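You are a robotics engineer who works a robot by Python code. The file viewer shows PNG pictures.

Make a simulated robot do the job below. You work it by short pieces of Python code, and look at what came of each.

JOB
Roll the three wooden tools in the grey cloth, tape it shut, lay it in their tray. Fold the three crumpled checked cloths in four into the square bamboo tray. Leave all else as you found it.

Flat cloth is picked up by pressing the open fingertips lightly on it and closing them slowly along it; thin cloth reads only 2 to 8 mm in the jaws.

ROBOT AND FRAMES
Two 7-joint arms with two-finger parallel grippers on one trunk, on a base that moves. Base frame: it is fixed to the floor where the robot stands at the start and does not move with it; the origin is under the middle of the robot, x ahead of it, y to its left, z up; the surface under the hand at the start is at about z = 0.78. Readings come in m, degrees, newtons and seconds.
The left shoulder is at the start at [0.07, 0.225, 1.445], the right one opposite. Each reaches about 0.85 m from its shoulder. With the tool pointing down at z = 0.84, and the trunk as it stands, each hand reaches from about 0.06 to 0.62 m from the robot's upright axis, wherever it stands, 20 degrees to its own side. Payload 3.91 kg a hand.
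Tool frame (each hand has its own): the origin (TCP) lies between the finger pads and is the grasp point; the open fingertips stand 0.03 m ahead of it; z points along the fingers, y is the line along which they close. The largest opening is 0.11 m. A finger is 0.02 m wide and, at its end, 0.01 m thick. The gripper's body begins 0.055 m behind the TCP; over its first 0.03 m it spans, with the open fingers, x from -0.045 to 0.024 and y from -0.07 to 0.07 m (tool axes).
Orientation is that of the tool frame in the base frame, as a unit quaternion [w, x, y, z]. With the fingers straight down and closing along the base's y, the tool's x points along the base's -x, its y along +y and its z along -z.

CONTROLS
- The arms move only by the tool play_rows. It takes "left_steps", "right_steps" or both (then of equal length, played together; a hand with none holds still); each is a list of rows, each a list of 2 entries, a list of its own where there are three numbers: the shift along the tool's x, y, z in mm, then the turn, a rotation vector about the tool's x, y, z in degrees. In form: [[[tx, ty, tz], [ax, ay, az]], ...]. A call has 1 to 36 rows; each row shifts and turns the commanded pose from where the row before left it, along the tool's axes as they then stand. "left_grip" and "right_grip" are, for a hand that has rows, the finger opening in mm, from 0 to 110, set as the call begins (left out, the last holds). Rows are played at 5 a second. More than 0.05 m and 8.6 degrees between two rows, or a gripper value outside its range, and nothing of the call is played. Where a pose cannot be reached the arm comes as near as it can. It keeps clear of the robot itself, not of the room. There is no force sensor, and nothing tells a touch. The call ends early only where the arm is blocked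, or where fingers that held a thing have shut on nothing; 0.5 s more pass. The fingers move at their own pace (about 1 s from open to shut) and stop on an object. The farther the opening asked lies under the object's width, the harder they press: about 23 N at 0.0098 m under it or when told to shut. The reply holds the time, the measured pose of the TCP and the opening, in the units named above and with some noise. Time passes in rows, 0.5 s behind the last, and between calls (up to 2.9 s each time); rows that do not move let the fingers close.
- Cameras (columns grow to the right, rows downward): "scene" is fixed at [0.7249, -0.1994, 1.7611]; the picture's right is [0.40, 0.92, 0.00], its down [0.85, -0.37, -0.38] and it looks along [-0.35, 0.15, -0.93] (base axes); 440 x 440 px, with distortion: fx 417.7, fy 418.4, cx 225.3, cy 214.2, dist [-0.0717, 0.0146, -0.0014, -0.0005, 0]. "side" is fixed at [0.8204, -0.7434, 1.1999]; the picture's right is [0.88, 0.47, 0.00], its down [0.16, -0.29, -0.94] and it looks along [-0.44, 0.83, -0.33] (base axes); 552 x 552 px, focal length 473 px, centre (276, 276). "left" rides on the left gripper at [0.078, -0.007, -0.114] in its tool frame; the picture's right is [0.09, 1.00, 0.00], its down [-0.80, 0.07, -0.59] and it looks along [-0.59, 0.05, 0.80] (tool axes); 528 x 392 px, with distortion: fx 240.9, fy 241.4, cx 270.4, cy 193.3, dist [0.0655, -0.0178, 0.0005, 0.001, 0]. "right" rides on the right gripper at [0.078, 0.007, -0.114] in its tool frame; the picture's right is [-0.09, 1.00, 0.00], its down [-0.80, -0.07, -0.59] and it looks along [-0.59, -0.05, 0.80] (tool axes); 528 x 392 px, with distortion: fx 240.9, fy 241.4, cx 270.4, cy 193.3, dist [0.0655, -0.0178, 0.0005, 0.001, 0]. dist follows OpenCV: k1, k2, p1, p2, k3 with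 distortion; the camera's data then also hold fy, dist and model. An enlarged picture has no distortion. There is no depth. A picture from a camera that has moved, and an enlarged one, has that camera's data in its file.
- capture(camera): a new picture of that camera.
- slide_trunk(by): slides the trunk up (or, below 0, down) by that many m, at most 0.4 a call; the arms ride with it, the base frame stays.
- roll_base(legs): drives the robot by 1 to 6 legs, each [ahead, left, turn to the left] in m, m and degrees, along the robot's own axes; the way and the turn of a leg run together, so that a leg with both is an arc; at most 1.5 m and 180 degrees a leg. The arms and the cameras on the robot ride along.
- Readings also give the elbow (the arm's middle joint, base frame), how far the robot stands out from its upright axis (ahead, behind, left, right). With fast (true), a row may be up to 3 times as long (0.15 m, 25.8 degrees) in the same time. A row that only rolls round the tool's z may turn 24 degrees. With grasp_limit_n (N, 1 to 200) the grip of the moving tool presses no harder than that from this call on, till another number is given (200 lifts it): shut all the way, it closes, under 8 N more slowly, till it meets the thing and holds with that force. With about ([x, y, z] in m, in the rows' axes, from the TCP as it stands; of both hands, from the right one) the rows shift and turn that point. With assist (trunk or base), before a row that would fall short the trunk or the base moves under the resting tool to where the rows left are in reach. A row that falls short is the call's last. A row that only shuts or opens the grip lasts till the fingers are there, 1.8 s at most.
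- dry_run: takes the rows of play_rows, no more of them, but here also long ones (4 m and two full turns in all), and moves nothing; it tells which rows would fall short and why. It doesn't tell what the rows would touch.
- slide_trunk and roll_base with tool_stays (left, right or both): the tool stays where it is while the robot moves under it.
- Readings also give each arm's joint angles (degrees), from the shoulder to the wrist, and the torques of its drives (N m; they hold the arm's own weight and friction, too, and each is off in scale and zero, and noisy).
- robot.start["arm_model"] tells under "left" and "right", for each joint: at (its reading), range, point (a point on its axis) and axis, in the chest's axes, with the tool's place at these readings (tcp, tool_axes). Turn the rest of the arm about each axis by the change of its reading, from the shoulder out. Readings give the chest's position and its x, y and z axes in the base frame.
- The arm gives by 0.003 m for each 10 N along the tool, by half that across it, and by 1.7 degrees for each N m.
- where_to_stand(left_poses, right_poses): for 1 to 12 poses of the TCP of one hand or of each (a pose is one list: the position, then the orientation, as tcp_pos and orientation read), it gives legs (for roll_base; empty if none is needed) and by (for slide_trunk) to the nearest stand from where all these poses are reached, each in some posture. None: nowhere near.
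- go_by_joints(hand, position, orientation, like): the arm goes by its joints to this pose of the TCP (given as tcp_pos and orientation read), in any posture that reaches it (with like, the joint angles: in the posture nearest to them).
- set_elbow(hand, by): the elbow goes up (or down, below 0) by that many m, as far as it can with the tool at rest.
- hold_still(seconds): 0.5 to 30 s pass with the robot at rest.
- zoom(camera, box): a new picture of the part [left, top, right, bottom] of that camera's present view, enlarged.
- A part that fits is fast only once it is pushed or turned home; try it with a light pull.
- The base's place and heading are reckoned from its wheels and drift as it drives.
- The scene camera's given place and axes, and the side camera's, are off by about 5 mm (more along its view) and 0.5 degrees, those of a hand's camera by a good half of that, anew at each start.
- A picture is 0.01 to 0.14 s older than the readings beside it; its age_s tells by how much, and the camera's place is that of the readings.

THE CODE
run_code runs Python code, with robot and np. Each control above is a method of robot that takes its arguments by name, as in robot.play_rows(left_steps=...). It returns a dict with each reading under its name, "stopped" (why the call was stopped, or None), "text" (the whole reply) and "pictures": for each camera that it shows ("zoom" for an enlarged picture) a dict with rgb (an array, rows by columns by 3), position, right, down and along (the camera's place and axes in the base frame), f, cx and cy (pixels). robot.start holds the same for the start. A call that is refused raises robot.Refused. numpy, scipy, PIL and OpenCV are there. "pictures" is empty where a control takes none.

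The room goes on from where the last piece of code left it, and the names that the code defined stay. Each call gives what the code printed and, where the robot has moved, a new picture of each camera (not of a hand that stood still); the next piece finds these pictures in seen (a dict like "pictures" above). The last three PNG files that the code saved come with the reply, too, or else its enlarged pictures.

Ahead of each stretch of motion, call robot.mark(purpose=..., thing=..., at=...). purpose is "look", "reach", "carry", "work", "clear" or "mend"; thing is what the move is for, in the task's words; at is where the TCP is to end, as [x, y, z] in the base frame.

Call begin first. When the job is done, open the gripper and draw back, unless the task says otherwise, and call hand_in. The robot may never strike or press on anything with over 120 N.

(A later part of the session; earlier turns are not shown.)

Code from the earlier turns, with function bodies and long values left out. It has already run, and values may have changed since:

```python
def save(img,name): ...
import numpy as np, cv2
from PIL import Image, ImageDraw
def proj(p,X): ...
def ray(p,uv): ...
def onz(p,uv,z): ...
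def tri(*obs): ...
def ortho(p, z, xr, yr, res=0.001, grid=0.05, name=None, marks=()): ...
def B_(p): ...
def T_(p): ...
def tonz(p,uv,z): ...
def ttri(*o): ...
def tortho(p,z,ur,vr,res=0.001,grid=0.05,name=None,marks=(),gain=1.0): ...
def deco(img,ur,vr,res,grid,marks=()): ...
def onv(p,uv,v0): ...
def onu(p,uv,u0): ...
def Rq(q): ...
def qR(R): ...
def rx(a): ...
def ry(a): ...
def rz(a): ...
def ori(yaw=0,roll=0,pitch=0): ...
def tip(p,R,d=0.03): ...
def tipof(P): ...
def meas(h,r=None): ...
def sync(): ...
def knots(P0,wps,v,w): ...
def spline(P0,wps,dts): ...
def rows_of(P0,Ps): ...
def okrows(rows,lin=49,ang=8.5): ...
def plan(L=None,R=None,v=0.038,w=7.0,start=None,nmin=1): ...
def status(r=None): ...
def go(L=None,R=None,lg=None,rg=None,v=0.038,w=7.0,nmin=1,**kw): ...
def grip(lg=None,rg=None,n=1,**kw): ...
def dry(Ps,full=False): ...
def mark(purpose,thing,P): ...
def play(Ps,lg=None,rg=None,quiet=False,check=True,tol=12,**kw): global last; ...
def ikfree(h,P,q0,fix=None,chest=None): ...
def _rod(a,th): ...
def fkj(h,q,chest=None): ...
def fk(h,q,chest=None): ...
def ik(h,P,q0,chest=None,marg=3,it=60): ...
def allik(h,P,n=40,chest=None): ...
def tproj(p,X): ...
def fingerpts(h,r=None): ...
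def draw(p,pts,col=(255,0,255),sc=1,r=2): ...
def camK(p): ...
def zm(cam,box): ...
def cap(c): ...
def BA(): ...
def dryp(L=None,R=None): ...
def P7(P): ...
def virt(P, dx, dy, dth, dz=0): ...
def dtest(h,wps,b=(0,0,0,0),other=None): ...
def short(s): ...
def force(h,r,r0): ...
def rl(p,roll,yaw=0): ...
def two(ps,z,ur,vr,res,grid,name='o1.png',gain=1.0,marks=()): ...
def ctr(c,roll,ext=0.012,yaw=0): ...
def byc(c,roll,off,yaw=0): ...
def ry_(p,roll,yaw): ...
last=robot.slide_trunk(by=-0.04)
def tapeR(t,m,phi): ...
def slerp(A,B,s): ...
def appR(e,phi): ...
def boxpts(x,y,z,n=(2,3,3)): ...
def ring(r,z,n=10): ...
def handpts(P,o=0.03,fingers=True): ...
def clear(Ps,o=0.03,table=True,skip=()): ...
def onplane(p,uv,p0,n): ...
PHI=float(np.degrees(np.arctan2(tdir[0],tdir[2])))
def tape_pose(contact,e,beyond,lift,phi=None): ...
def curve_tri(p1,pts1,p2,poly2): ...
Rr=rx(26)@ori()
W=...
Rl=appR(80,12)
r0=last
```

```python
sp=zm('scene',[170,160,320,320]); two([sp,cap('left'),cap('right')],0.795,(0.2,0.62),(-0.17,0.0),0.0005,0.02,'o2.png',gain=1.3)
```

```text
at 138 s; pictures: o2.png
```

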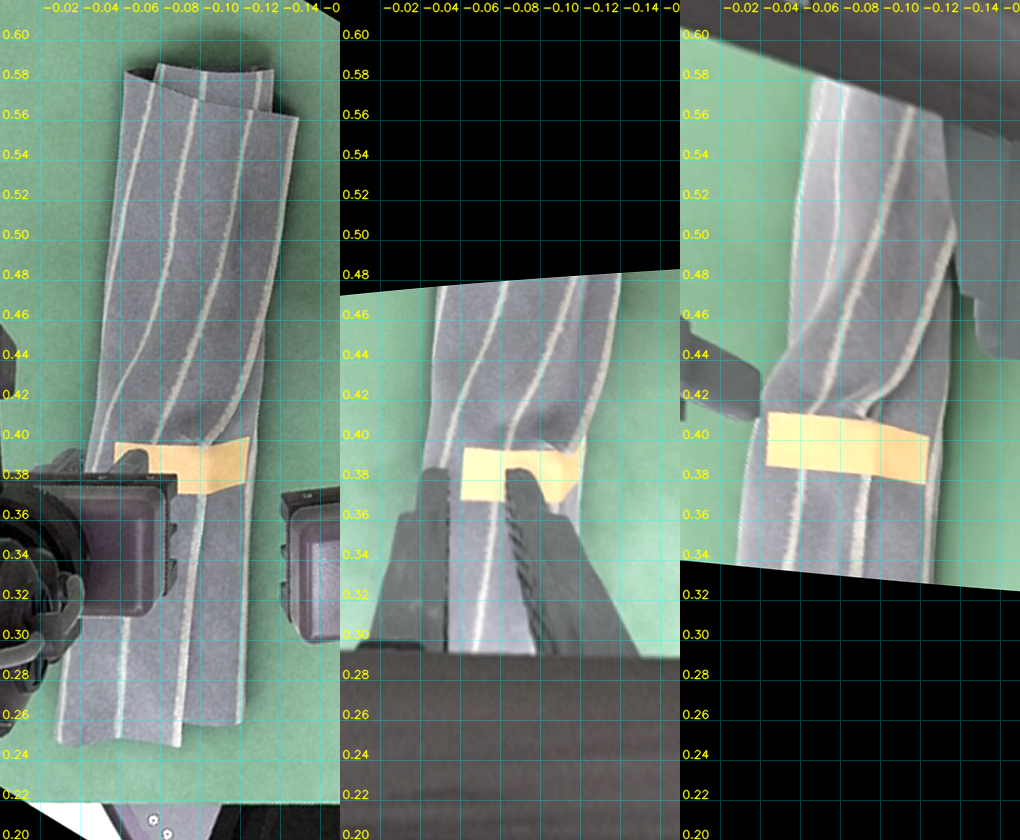

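```python
Rg=ori(-184)
mark('reach','taped roll',tip((0.425,-0.089,0.783),Rg))
go([tip((0.41,-0.072,0.847),ori(-181)),tip((0.424,-0.088,0.84),Rg)],[tip((0.50,-0.25,0.915),rx(10)@ori()),tip((0.60,-0.27,0.93),ori())],lg=105,rg=30,quiet=True)
go([tip((0.425,-0.089,0.7828),Rg)],v=0.018)
mark('carry','taped roll',tip((0.437,0.19,0.787),ori(-178)))
grip(lg=0,grasp_limit_n=14)
s3=zm('side',[180,280,380,380]); a=zm('left',[150,0,450,220])
```

```text
left tip [ 0.426  -0.0885  0.7817] err mm [ 1.   0.4 -1.1] deg [ 0.4  0.1 -0. ] open 105.3 elb [0.45 0.14 1.25] q [  75   10 -126   94  -53  -18  -10]
  right tip [ 0.5997 -0.2695  0.9307] err mm [-0.4  0.4  0.7] deg [ 0.1 -0.4 -0.1] open 30.0 elb [ 0.42 -0.49  1.3 ] q [  83   33 -100   87  -76   -6  144]
  t 141.0 chest [0.116, -0.1035, 1.3342] stopped None
  left tip [ 0.4256 -0.0885  0.7824] err mm [ 0.7  0.3 -0.4] deg [ 0.4  0.2 -0. ] open 56.2 elb [0.45 0.14 1.25] q [  75   10 -126   94  -53  -17  -10]
  right tip [ 0.5997 -0.2695  0.9308] err mm [-0.4  0.4  0.8] deg [ 0.1 -0.4 -0.1] open 30.0 elb [ 0.42 -0.49  1.3 ] q [  83   33 -100   87  -76   -6  144]
  t 143.1 chest [0.1159, -0.1034, 1.3342] stopped None
at 144 s; pictures: scene, right, left, side, 424_zoom.png, 425_zoom.png
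```

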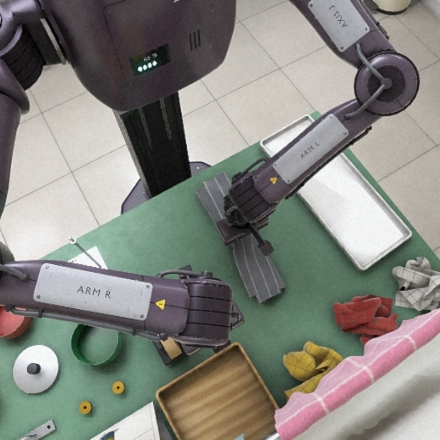

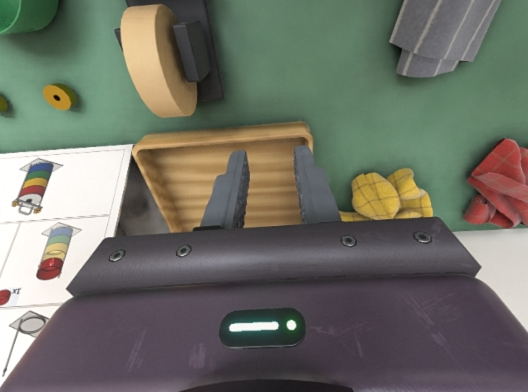

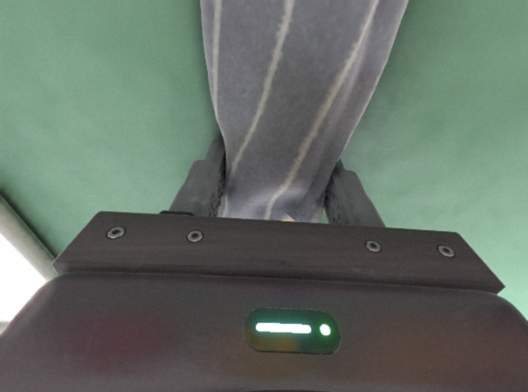

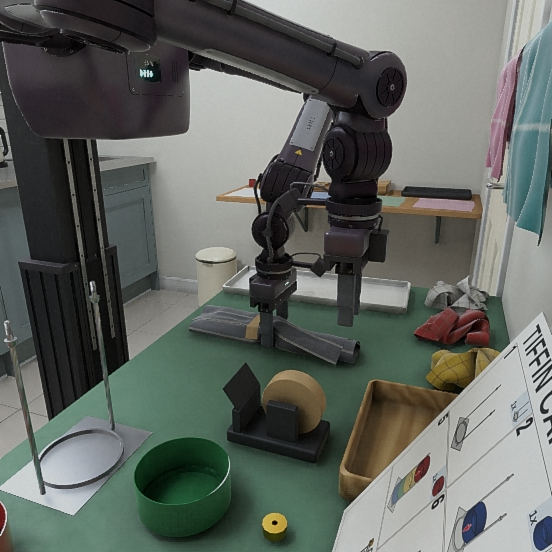

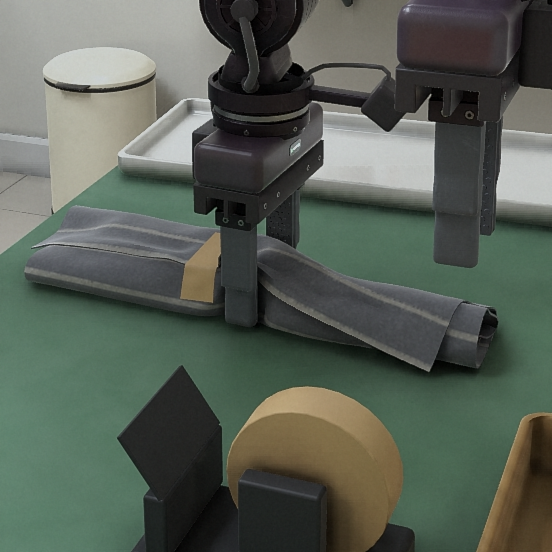

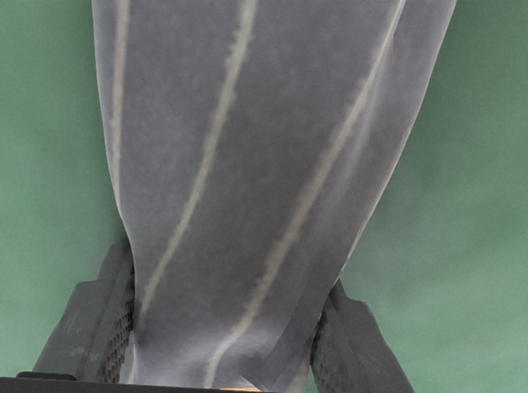

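```python
go([tip((0.425,-0.087,0.80),Rg)+(0.008,),tip((0.427,-0.05,0.83),ori(-183))],v=0.018)
s3=zm('side',[180,270,390,380])
```

```text
PROBLEM time_s: 145.7
left_tcp_pos: [0.4302, 0.0091, 0.8598]
left_orientation: [-0.002, 0.999, 0.041, -0.002]
left_opening: 0.0293
left_joint angles: [81.7, 19.2, -124.3, 106.1, -56.1, -17.4, -9.0]
left_joint torques: [13.53, 1.3, 6.03, 1.73, -0.09, 0.08, -0.12]
left_elbow: [0.419, 0.249, 1.281]
right_tcp_pos: [0.6306, -0.1855, 0.9608]
right_orientation: [0.003, -0.067, 0.998, 0.001]
right_opening: 0.03
right_joint angles: [83.0, 32.8, -100.0, 87.0, -75.5, -5.6, 144.0]
right_joint torques: [17.63, -0.09, 7.35, 0.1, -0.19, 0.03, -0.1]
right_elbow: [0.487, -0.427, 1.299]
left joints allow a turn about the tool's z of: [170.0, -200.0]
trunk travel left (down, up): [-0.829, 0.111]
robot x, y, heading: [0.111, -0.1011, 7.7]
stands out: [0.56, 0.26, 0.38, 0.44]
chest position: [0.1158, -0.1032, 1.3342]
chest axes: [[0.9909, 0.1343, -0.0044], [-0.1343, 0.9909, 0.0005], [0.0044, 0.0001, 1.0]]
stopped in row 6 (left hand): the held thing left the tool; the commanded pose is now the measured one
  left tip [ 0.4273 -0.0492  0.8298] err mm [ 0.5  0.6 -0.2] deg [ 0.2  0.2 -0.1] open 29.3 elb [0.45 0.19 1.28] q [  82   19 -124  106  -56  -17   -9]
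  right tip [ 0.5998 -0.2693  0.9308] err mm [-0.4  0.6  0.8] deg [ 0.1 -0.4 -0.1] open 30.0 elb [ 0.42 -0.49  1.3 ] q [  83   33 -100   87  -76   -6  144]
  t 145.7 chest [0.1158, -0.1032, 1.3342] stopped stopped in row 6 (left hand): the held thing left the tool; the commanded pose is now the measured one
Traceback (most recent call last):
  File "code84", line 2, in <module>
    go([tip((0.425,-0.087,0.80),Rg)+(0.008,),tip((0.427,-0.05,0.83),ori(-183))],v=0.018)
    ~~^^^^^^^^^^^^^^^^^^^^^^^^^^^^^^^^^^^^^^^^^^^^^^^^^^^^^^^^^^^^^^^^^^^^^^^^^^^^^^^^^^
  File "code8", line 83, in go
    def go(L=None,R=None,lg=None,rg=None,v=0.038,w=7.0,nmin=1,**kw): return play(plan(L,R,v,w,nmin=nmin),lg,rg,**kw)
                                                                            ~~~~^^^^^^^^^^^^^^^^^^^^^^^^^^^^^^^^^^^^
  File "code11", line 18, in play
    print('PROBLEM',last['text']); status(); sync(); raise RuntimeError('stopped')
                                                     ^^^^^^^^^^^^^^^^^^^^^^^^^^^^^
RuntimeError: stopped
at 146 s; pictures: scene, left, side
```

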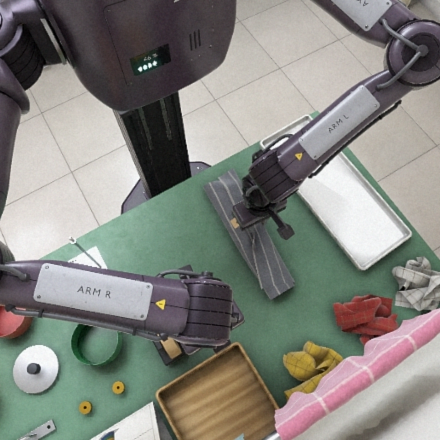

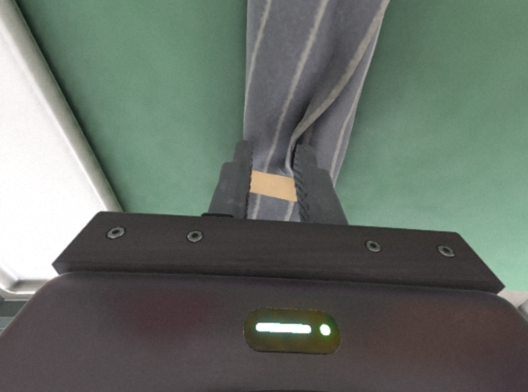

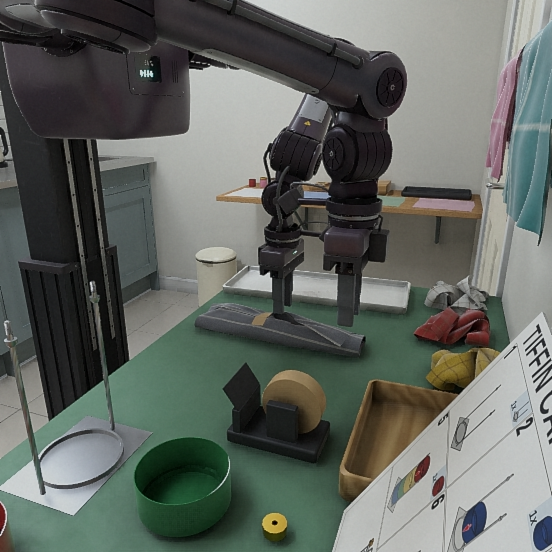

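```python
s=zm('side',[180,280,390,380]); Image.fromarray(cv2.resize(np.clip(s['rgb'][120:430]*1.5,0,255).astype(np.uint8),None,fx=1.9,fy=1.9,interpolation=cv2.INTER_CUBIC)).save('o1.png')
sp=zm('scene',[170,160,320,320]); two([sp,cap('left'),cap('right')],0.795,(0.2,0.62),(-0.16,0.02),0.0005,0.02,'o2.png',gain=1.3)
a=zm('left',[170,40,400,230]); Image.fromarray(a['rgb']).save('o3.png')
```

```text
at 147 s; pictures: o1.png, o2.png, o3.png
```

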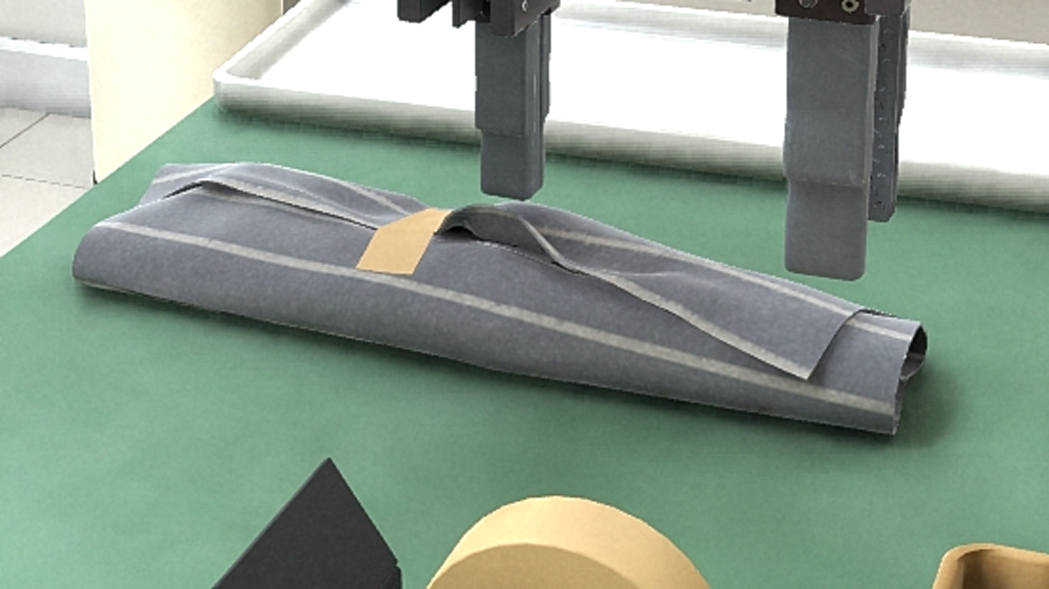

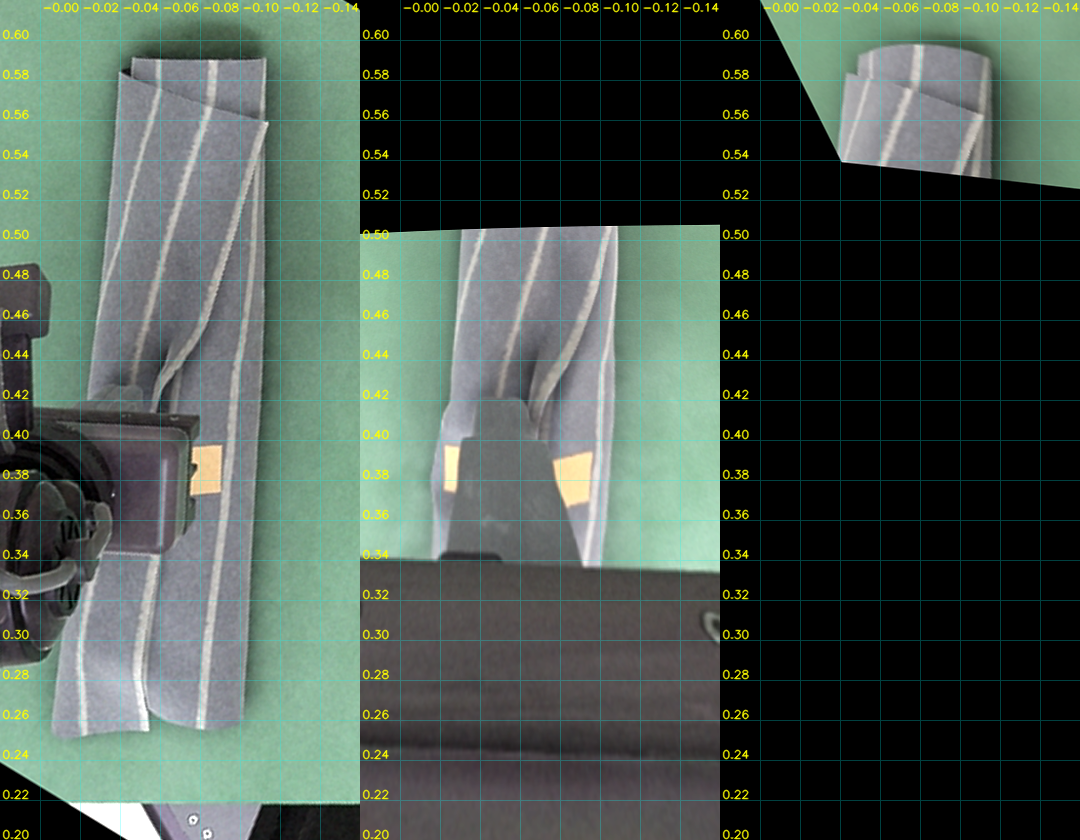

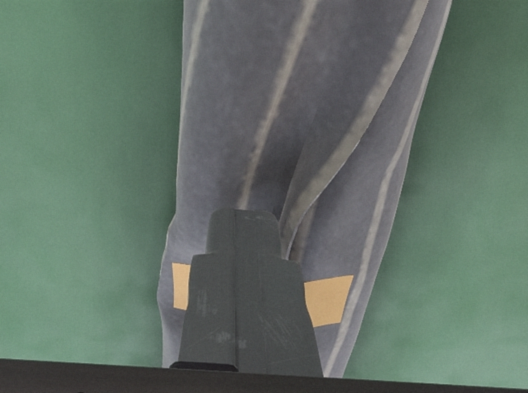

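```python
Rg=rx(-8)@ori(-183.5)
mark('mend','taped roll',tip((0.423,-0.062,0.81),Rg))
grip(lg=56,quiet=True); r0=last
go([tip((0.423,-0.062,0.826),Rg),tip((0.423,-0.062,0.810),Rg)],v=0.007); print(force('left',last,r0))
s=zm('side',[220,290,320,370]); a=zm('left',[170,40,400,230])
```

```text
left tip [ 0.423  -0.0616  0.8103] err mm [-0.1  0.3  0.3] deg [ 0.1 -0.1  0.1] open 56.2 elb [0.44 0.22 1.27] q [  78   24 -126  106  -45  -19  -18]
  right tip [ 0.5996 -0.2689  0.9309] err mm [-0.1  0.4  0.1] deg [0. 0. 0.] open 30.0 elb [ 0.42 -0.49  1.3 ] q [  83   33 -100   87  -76   -6  144]
  t 149.7 chest [0.1157, -0.1028, 1.3342] stopped None
[ 0.5 -0.8  0.5]
at 150 s; pictures: scene, left, side, 438_zoom.png, 439_zoom.png
```

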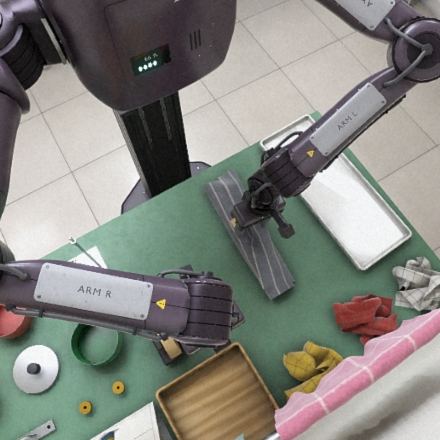

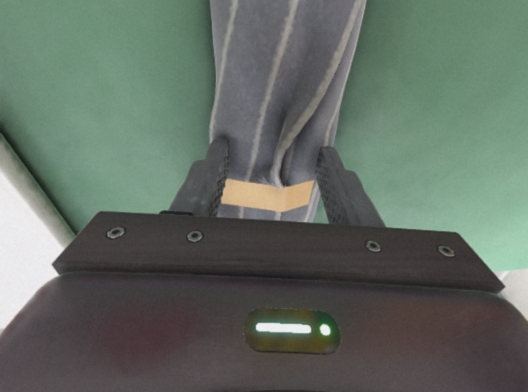

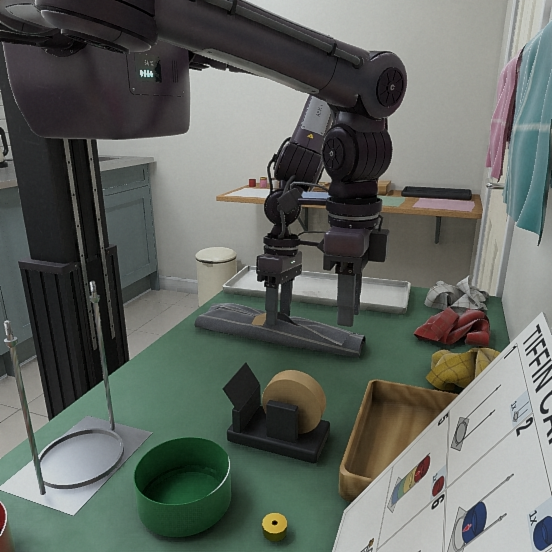

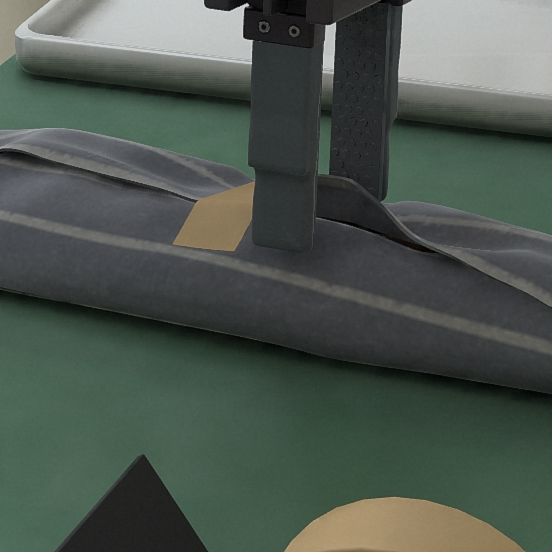

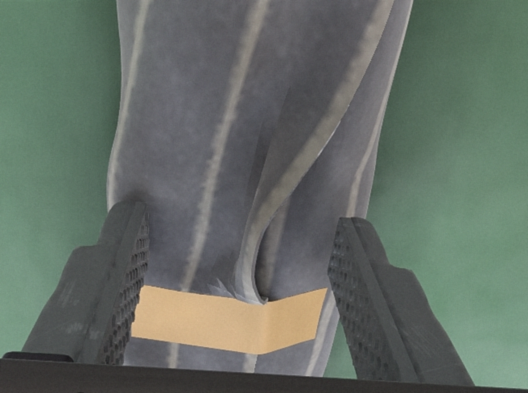

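```python
Rg=rx(-4)@ori(-183.5)
go([tip((0.423,-0.061,0.8045),Rg)],v=0.004); print(force('left',last,r0))
s=zm('side',[220,290,320,370]); a=zm('left',[170,40,400,230])
```

```text
left tip [ 0.4229 -0.0613  0.8047] err mm [-0.1 -0.1  0.2] deg [-0.3 -0.   0.1] open 56.2 elb [0.44 0.2  1.26] q [  78   21 -125  104  -49  -20  -15]
  right tip [ 0.5997 -0.2691  0.9309] err mm [-0.1  0.2  0.1] deg [0. 0. 0.] open 30.0 elb [ 0.42 -0.49  1.3 ] q [  83   33 -100   87  -76   -6  144]
  t 150.7 chest [0.1158, -0.103, 1.3342] stopped None
[-0.2 -0.   2. ]
at 151 s; pictures: scene, left, side, 443_zoom.png, 444_zoom.png
```

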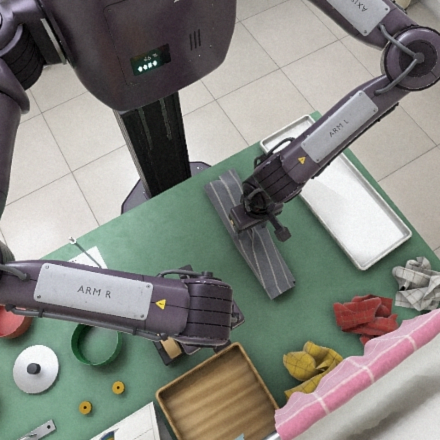

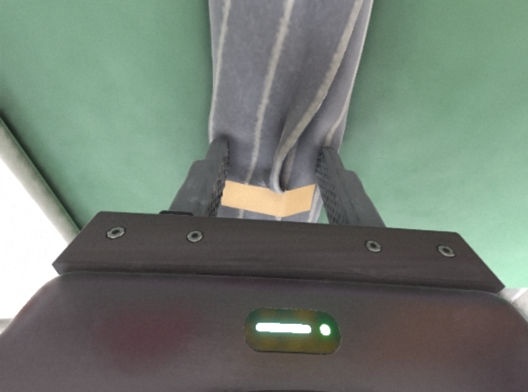

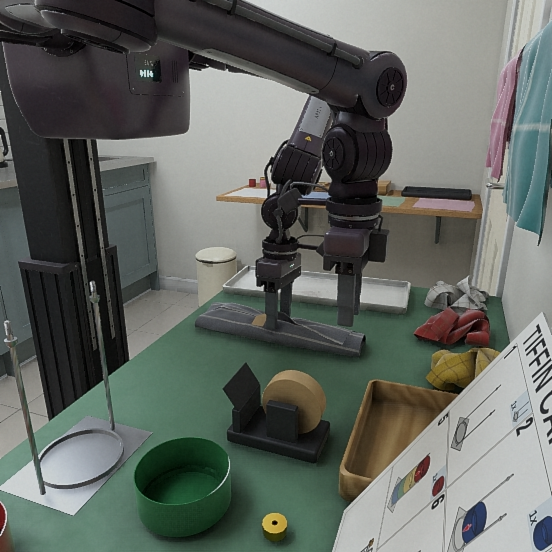

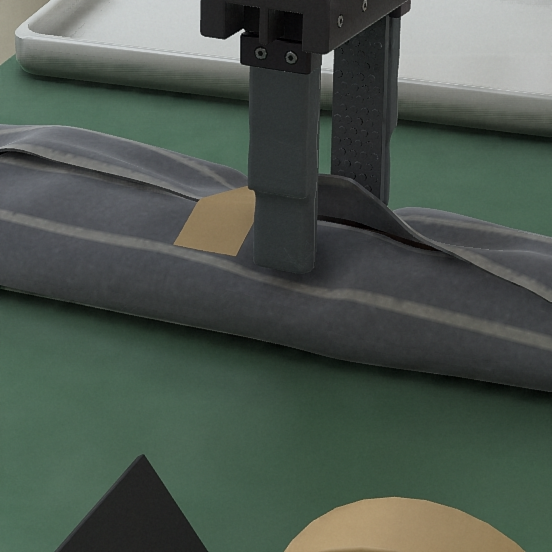

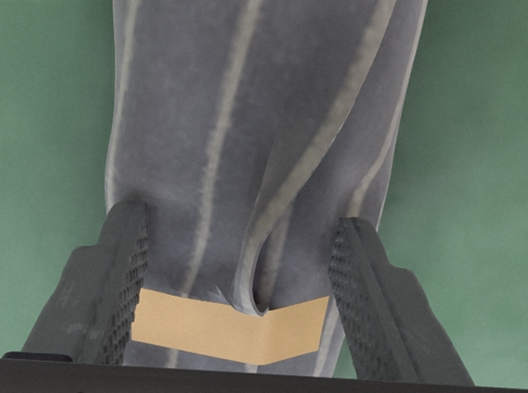

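```python
go([tip((0.423,-0.061,0.8075),Rg)],lg=0,grasp_limit_n=25,nmin=7)
s=zm('side',[220,290,320,370]); a=zm('left',[170,40,400,230])
```

```text
left tip [ 0.4237 -0.06    0.8107] err mm [0.4 0.9 3.2] deg [ 0.2 -0.4  0.2] open 7.6 elb [0.44 0.2  1.26] q [  78   21 -125  105  -50  -20  -14]
  right tip [ 0.5996 -0.2691  0.9309] err mm [-0.2  0.3  0.1] deg [-0.1  0.  -0. ] open 30.0 elb [ 0.42 -0.49  1.3 ] q [  83   33 -100   87  -76   -6  144]
  t 154.3 chest [0.1152, -0.1028, 1.3342] stopped None
at 154 s; pictures: scene, left, side, 448_zoom.png, 449_zoom.png
```

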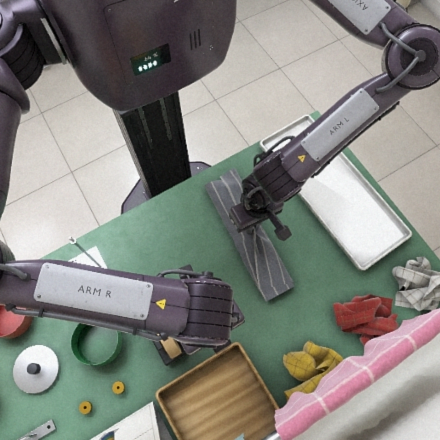

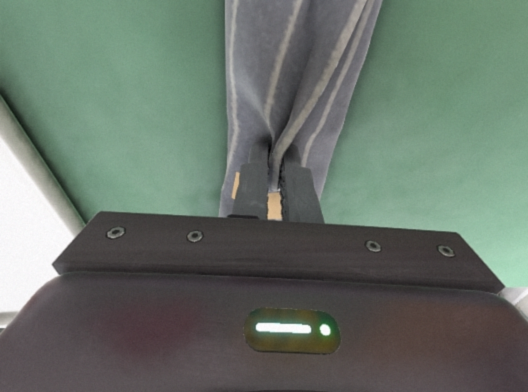

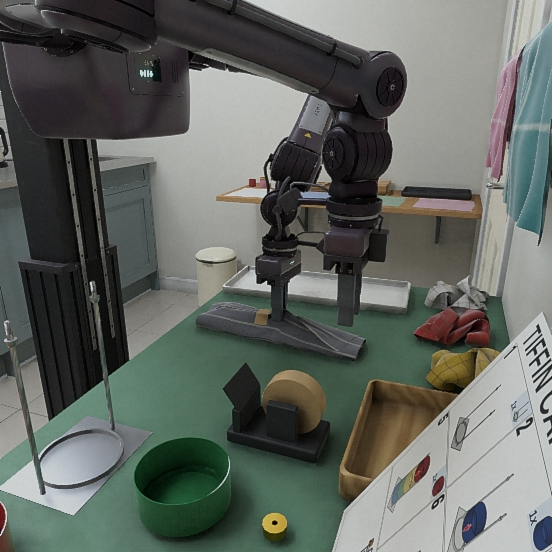

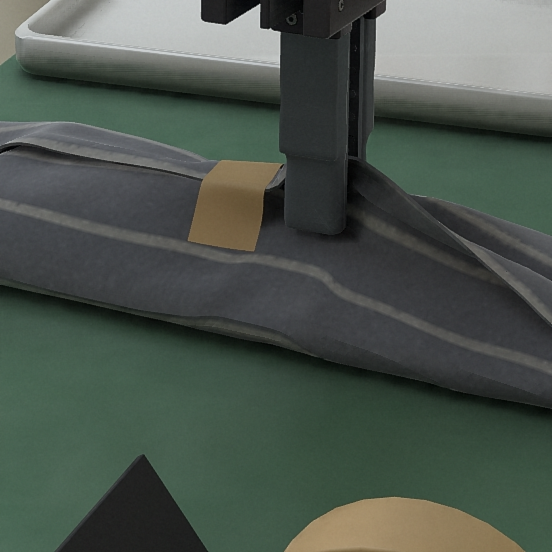

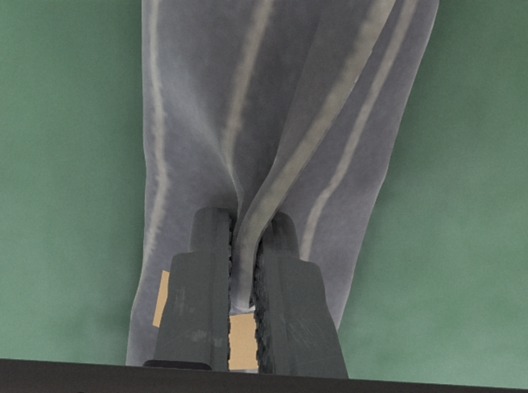

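```python
mark('carry','taped roll',tip((0.433,0.19,0.82),ori(-178)))
go([tip((0.423,-0.058,0.855),ori(-183.5))],v=0.008)
s=zm('side',[180,270,390,380]); Image.fromarray(cv2.resize(np.clip(s['rgb'][100:430]*1.5,0,255).astype(np.uint8),None,fx=1.9,fy=1.9,interpolation=cv2.INTER_CUBIC)).save('o1.png')
a=zm('left',[170,40,400,230]); Image.fromarray(a['rgb']).save('o3.png')
```

```text
left tip [ 0.4231 -0.0578  0.8557] err mm [0.2 0.1 0.7] deg [0.1 0.1 0.2] open 3.0 elb [0.45 0.19 1.29] q [  84   19 -122  110  -60  -17   -6]
  right tip [ 0.5998 -0.2691  0.9308] err mm [0.  0.2 0. ] deg [0. 0. 0.] open 30.0 elb [ 0.42 -0.49  1.3 ] q [  83   33 -100   87  -76   -6  144]
  t 156.3 chest [0.116, -0.103, 1.3348] stopped None
at 157 s; pictures: scene, left, side, o1.png, o3.png
```

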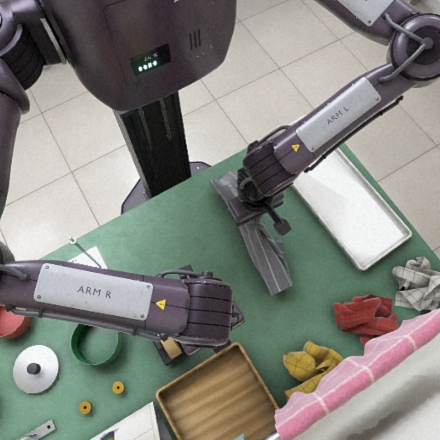

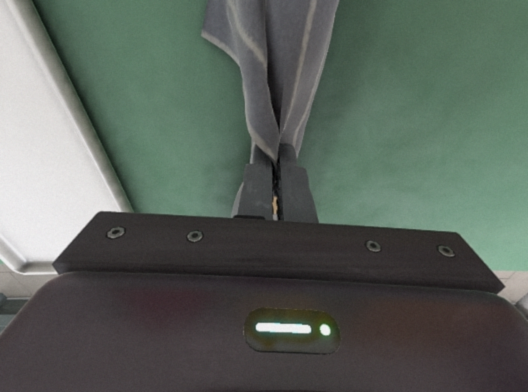

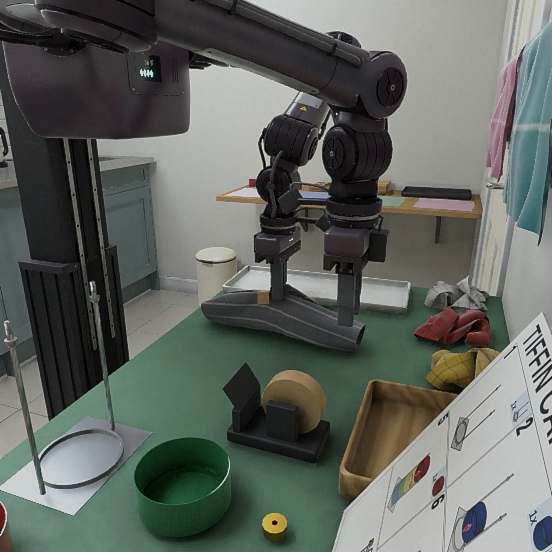

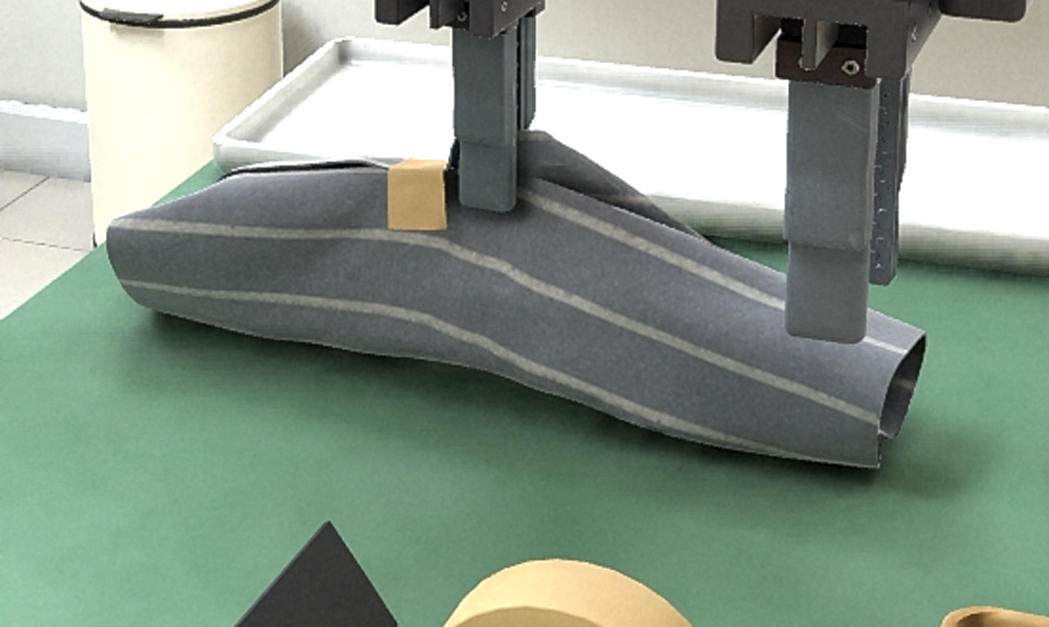

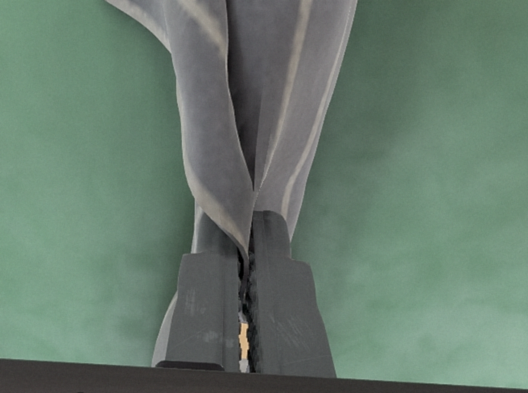

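```python
go([tip((0.425,-0.04,0.885),ori(-182)),tip((0.428,0.02,0.893),ori(-180))],v=0.014)
s=zm('side',[190,250,400,360]); Image.fromarray(cv2.resize(np.clip(s['rgb'][100:430]*1.5,0,255).astype(np.uint8),None,fx=1.9,fy=1.9,interpolation=cv2.INTER_CUBIC)).save('o1.png')
sp=zm('scene',[190,130,350,310]); Image.fromarray(sp['rgb']).save('o2.png')
```

```text
left tip [0.428  0.021  0.8928] err mm [ 0.   1.1 -0.2] deg [-0.2  0.  -0.1] open 3.0 elb [0.42 0.27 1.33] q [  90   37 -123  120  -61  -16  -11]
  right tip [ 0.5998 -0.2687  0.9309] err mm [-0.   0.7  0.1] deg [-0.1  0.  -0. ] open 30.0 elb [ 0.42 -0.49  1.3 ] q [  83   33 -100   87  -76   -6  144]
  t 158.5 chest [0.1157, -0.1022, 1.3348] stopped None
at 159 s; pictures: scene, left, side, o1.png, o2.png
```

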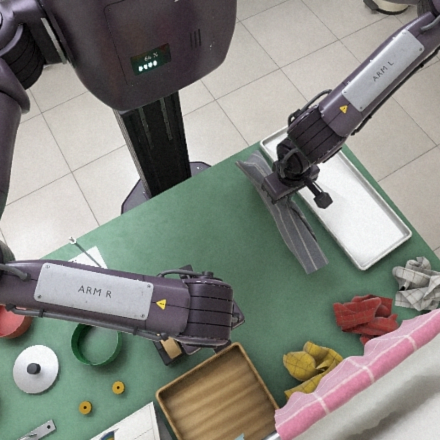

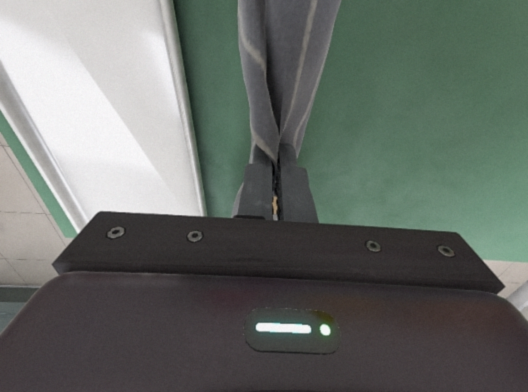

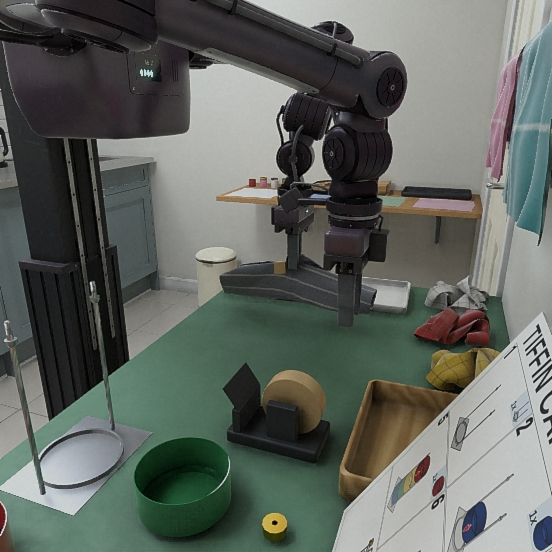

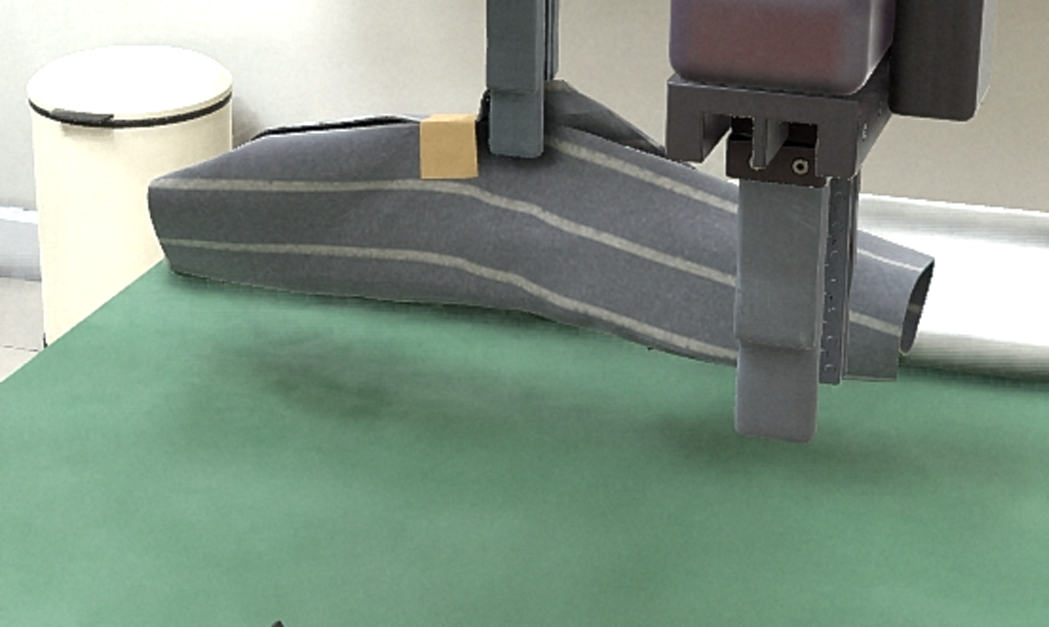

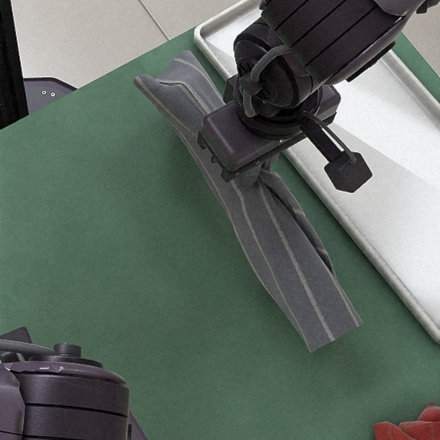

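```python
print(onv(s,(472,299),0.01),onv(s,(90,243),0.0),onv(s,(270,264),0.015))
a=zm('left',[180,0,380,170]); sp2=zm('scene',[270,195,345,285])
print(ttri((sp,(310,353)),(s,(472,299))))
```

```text
[0.5873 0.01   0.8187] [0.2763 0.     0.8245] [0.4267 0.015  0.8218]
(array([ 0.5905, -0.0156,  0.83  ]), [0.4, 0.4])
at 159 s; pictures: 461_zoom.png, 462_zoom.png
```

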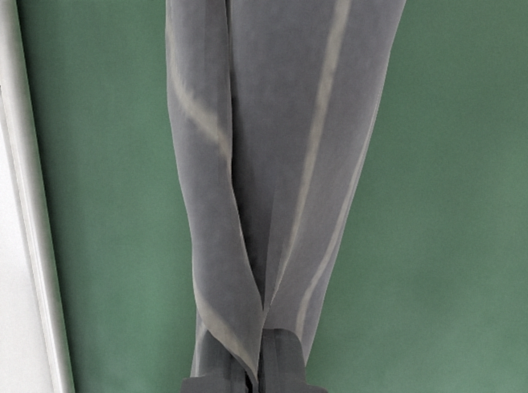

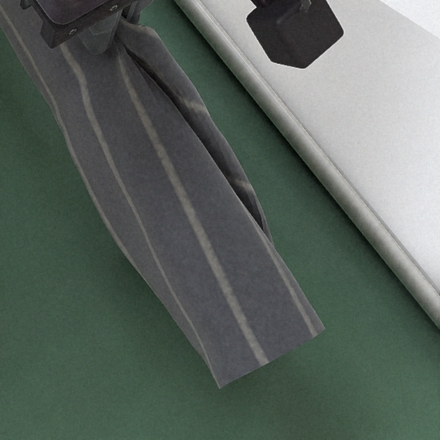

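```python
Rg=ori(-177.5)
go([tip((0.43,0.07,0.905),ori(-179)),tip((0.43,0.165,0.90),Rg),tip((0.43,0.188,0.872),Rg)+(0.012,),tip((0.43,0.188,0.826),Rg)+(0.009,)],v=0.02)
s=zm('side',[215,235,425,345]); Image.fromarray(cv2.resize(np.clip(s['rgb'][100:430]*1.5,0,255).astype(np.uint8),None,fx=1.9,fy=1.9,interpolation=cv2.INTER_CUBIC)).save('o1.png')
sp=zm('scene',[250,105,420,275]); two([sp,cap('left')],0.797,(0.19,0.66),(0.08,0.3),0.0005,0.02,'o2.png',gain=1.2)
```

```text
left tip [0.43   0.1898 0.8257] err mm [ 0.1  1.9 -0.3] deg [-0.2  0.1 -0.2] open 3.0 elb [0.3  0.38 1.3 ] q [  79   66 -123  111  -50  -18  -49]
  right tip [ 0.6    -0.2679  0.9306] err mm [ 0.2  1.5 -0.2] deg [-0.1  0.  -0. ] open 30.0 elb [ 0.42 -0.49  1.3 ] q [  83   33 -100   87  -75   -6  144]
  t 162.6 chest [0.1152, -0.1013, 1.336] stopped None
at 163 s; pictures: scene, left, side, o1.png, o2.png
```

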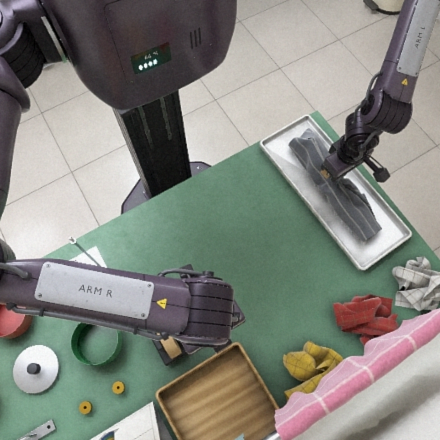

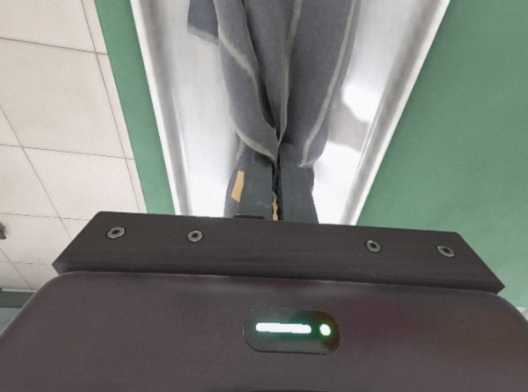

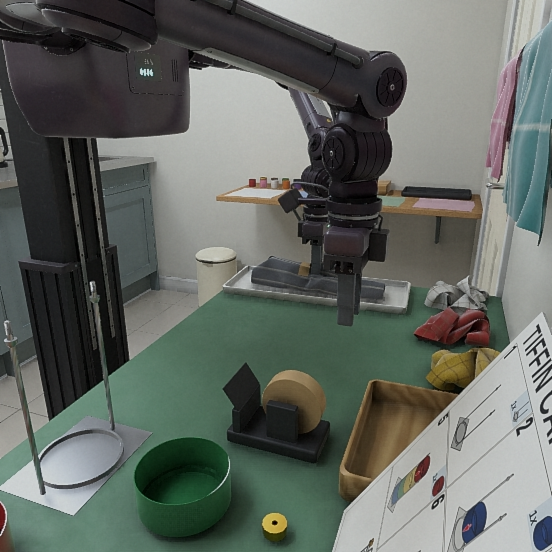

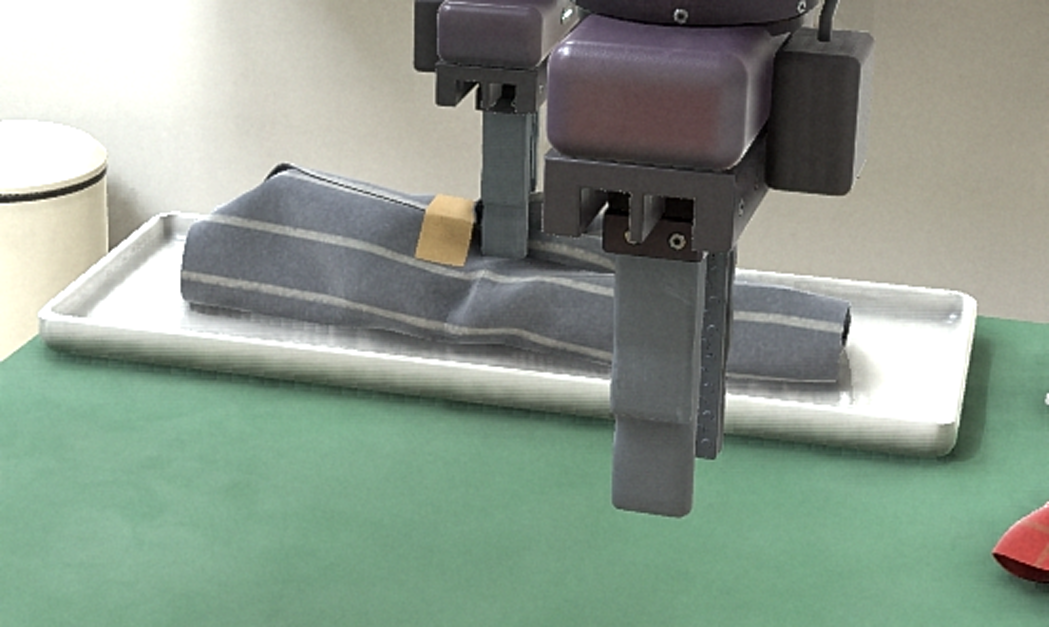

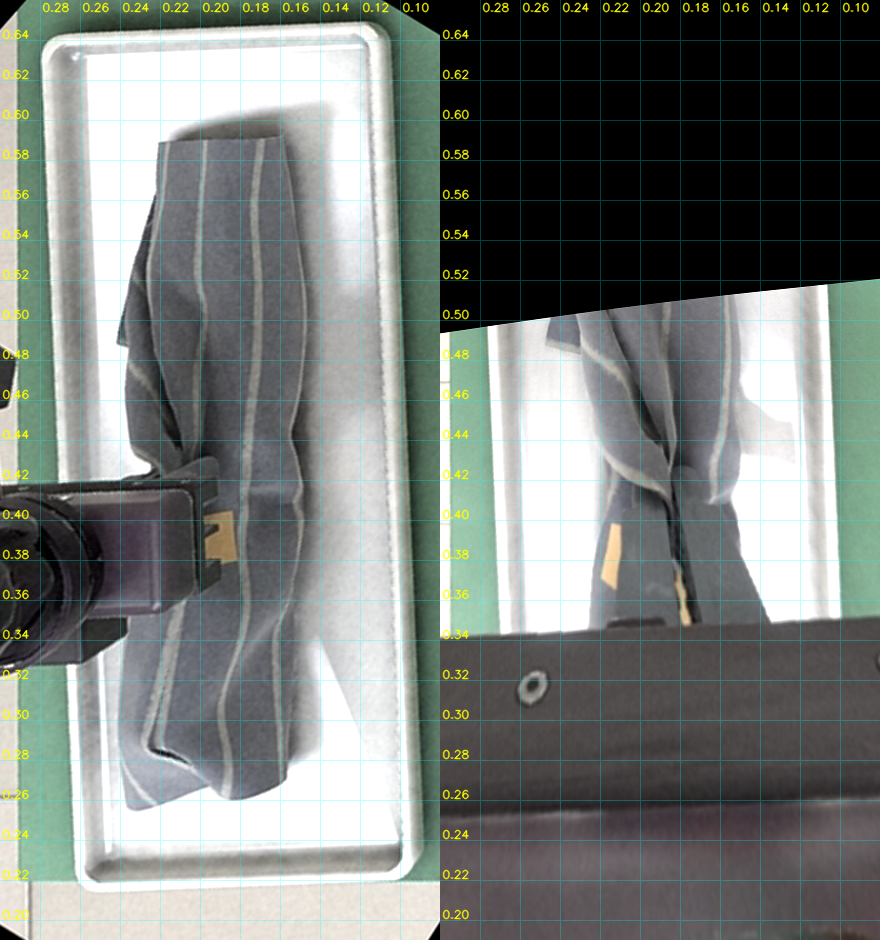

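```python
mark('clear','taped roll',tip((0.49,0.23,0.875),Rg))
grip(lg=26,quiet=True)
go([tip((0.432,0.19,0.85),Rg)+(0.012,),tip((0.50,0.235,0.875),Rg)],v=0.025)
s=zm('side',[235,240,405,330]); Image.fromarray(cv2.resize(np.clip(s['rgb'][100:430]*1.5,0,255).astype(np.uint8),None,fx=1.9,fy=1.9,interpolation=cv2.INTER_CUBIC)).save('o1.png')
sp=zm('scene',[270,115,400,255]); Lc=cap('left'); two([sp,Lc],0.797,(0.22,0.64),(0.1,0.3),0.0004,0.02,'o2.png',gain=1.3)
a=zm('left',[170,0,450,220]); Image.fromarray(np.clip(a['rgb']*1.3,0,255).astype(np.uint8)).save('o3.png')
```

```text
left tip [0.5005 0.2352 0.8757] err mm [0.6 0.3 0.7] deg [-0.3  0.1 -0.2] open 25.8 elb [0.3  0.38 1.32] q [  89   67 -120  103  -59   -7  -54]
  right tip [ 0.5999 -0.2679  0.9312] err mm [0.1 1.5 0.4] deg [-0.1  0.  -0. ] open 30.0 elb [ 0.42 -0.49  1.3 ] q [  83   33 -100   87  -76   -6  144]
  t 166.1 chest [0.1155, -0.1012, 1.3338] stopped None
at 166 s; pictures: scene, left, side, o1.png, o2.png, o3.png
```

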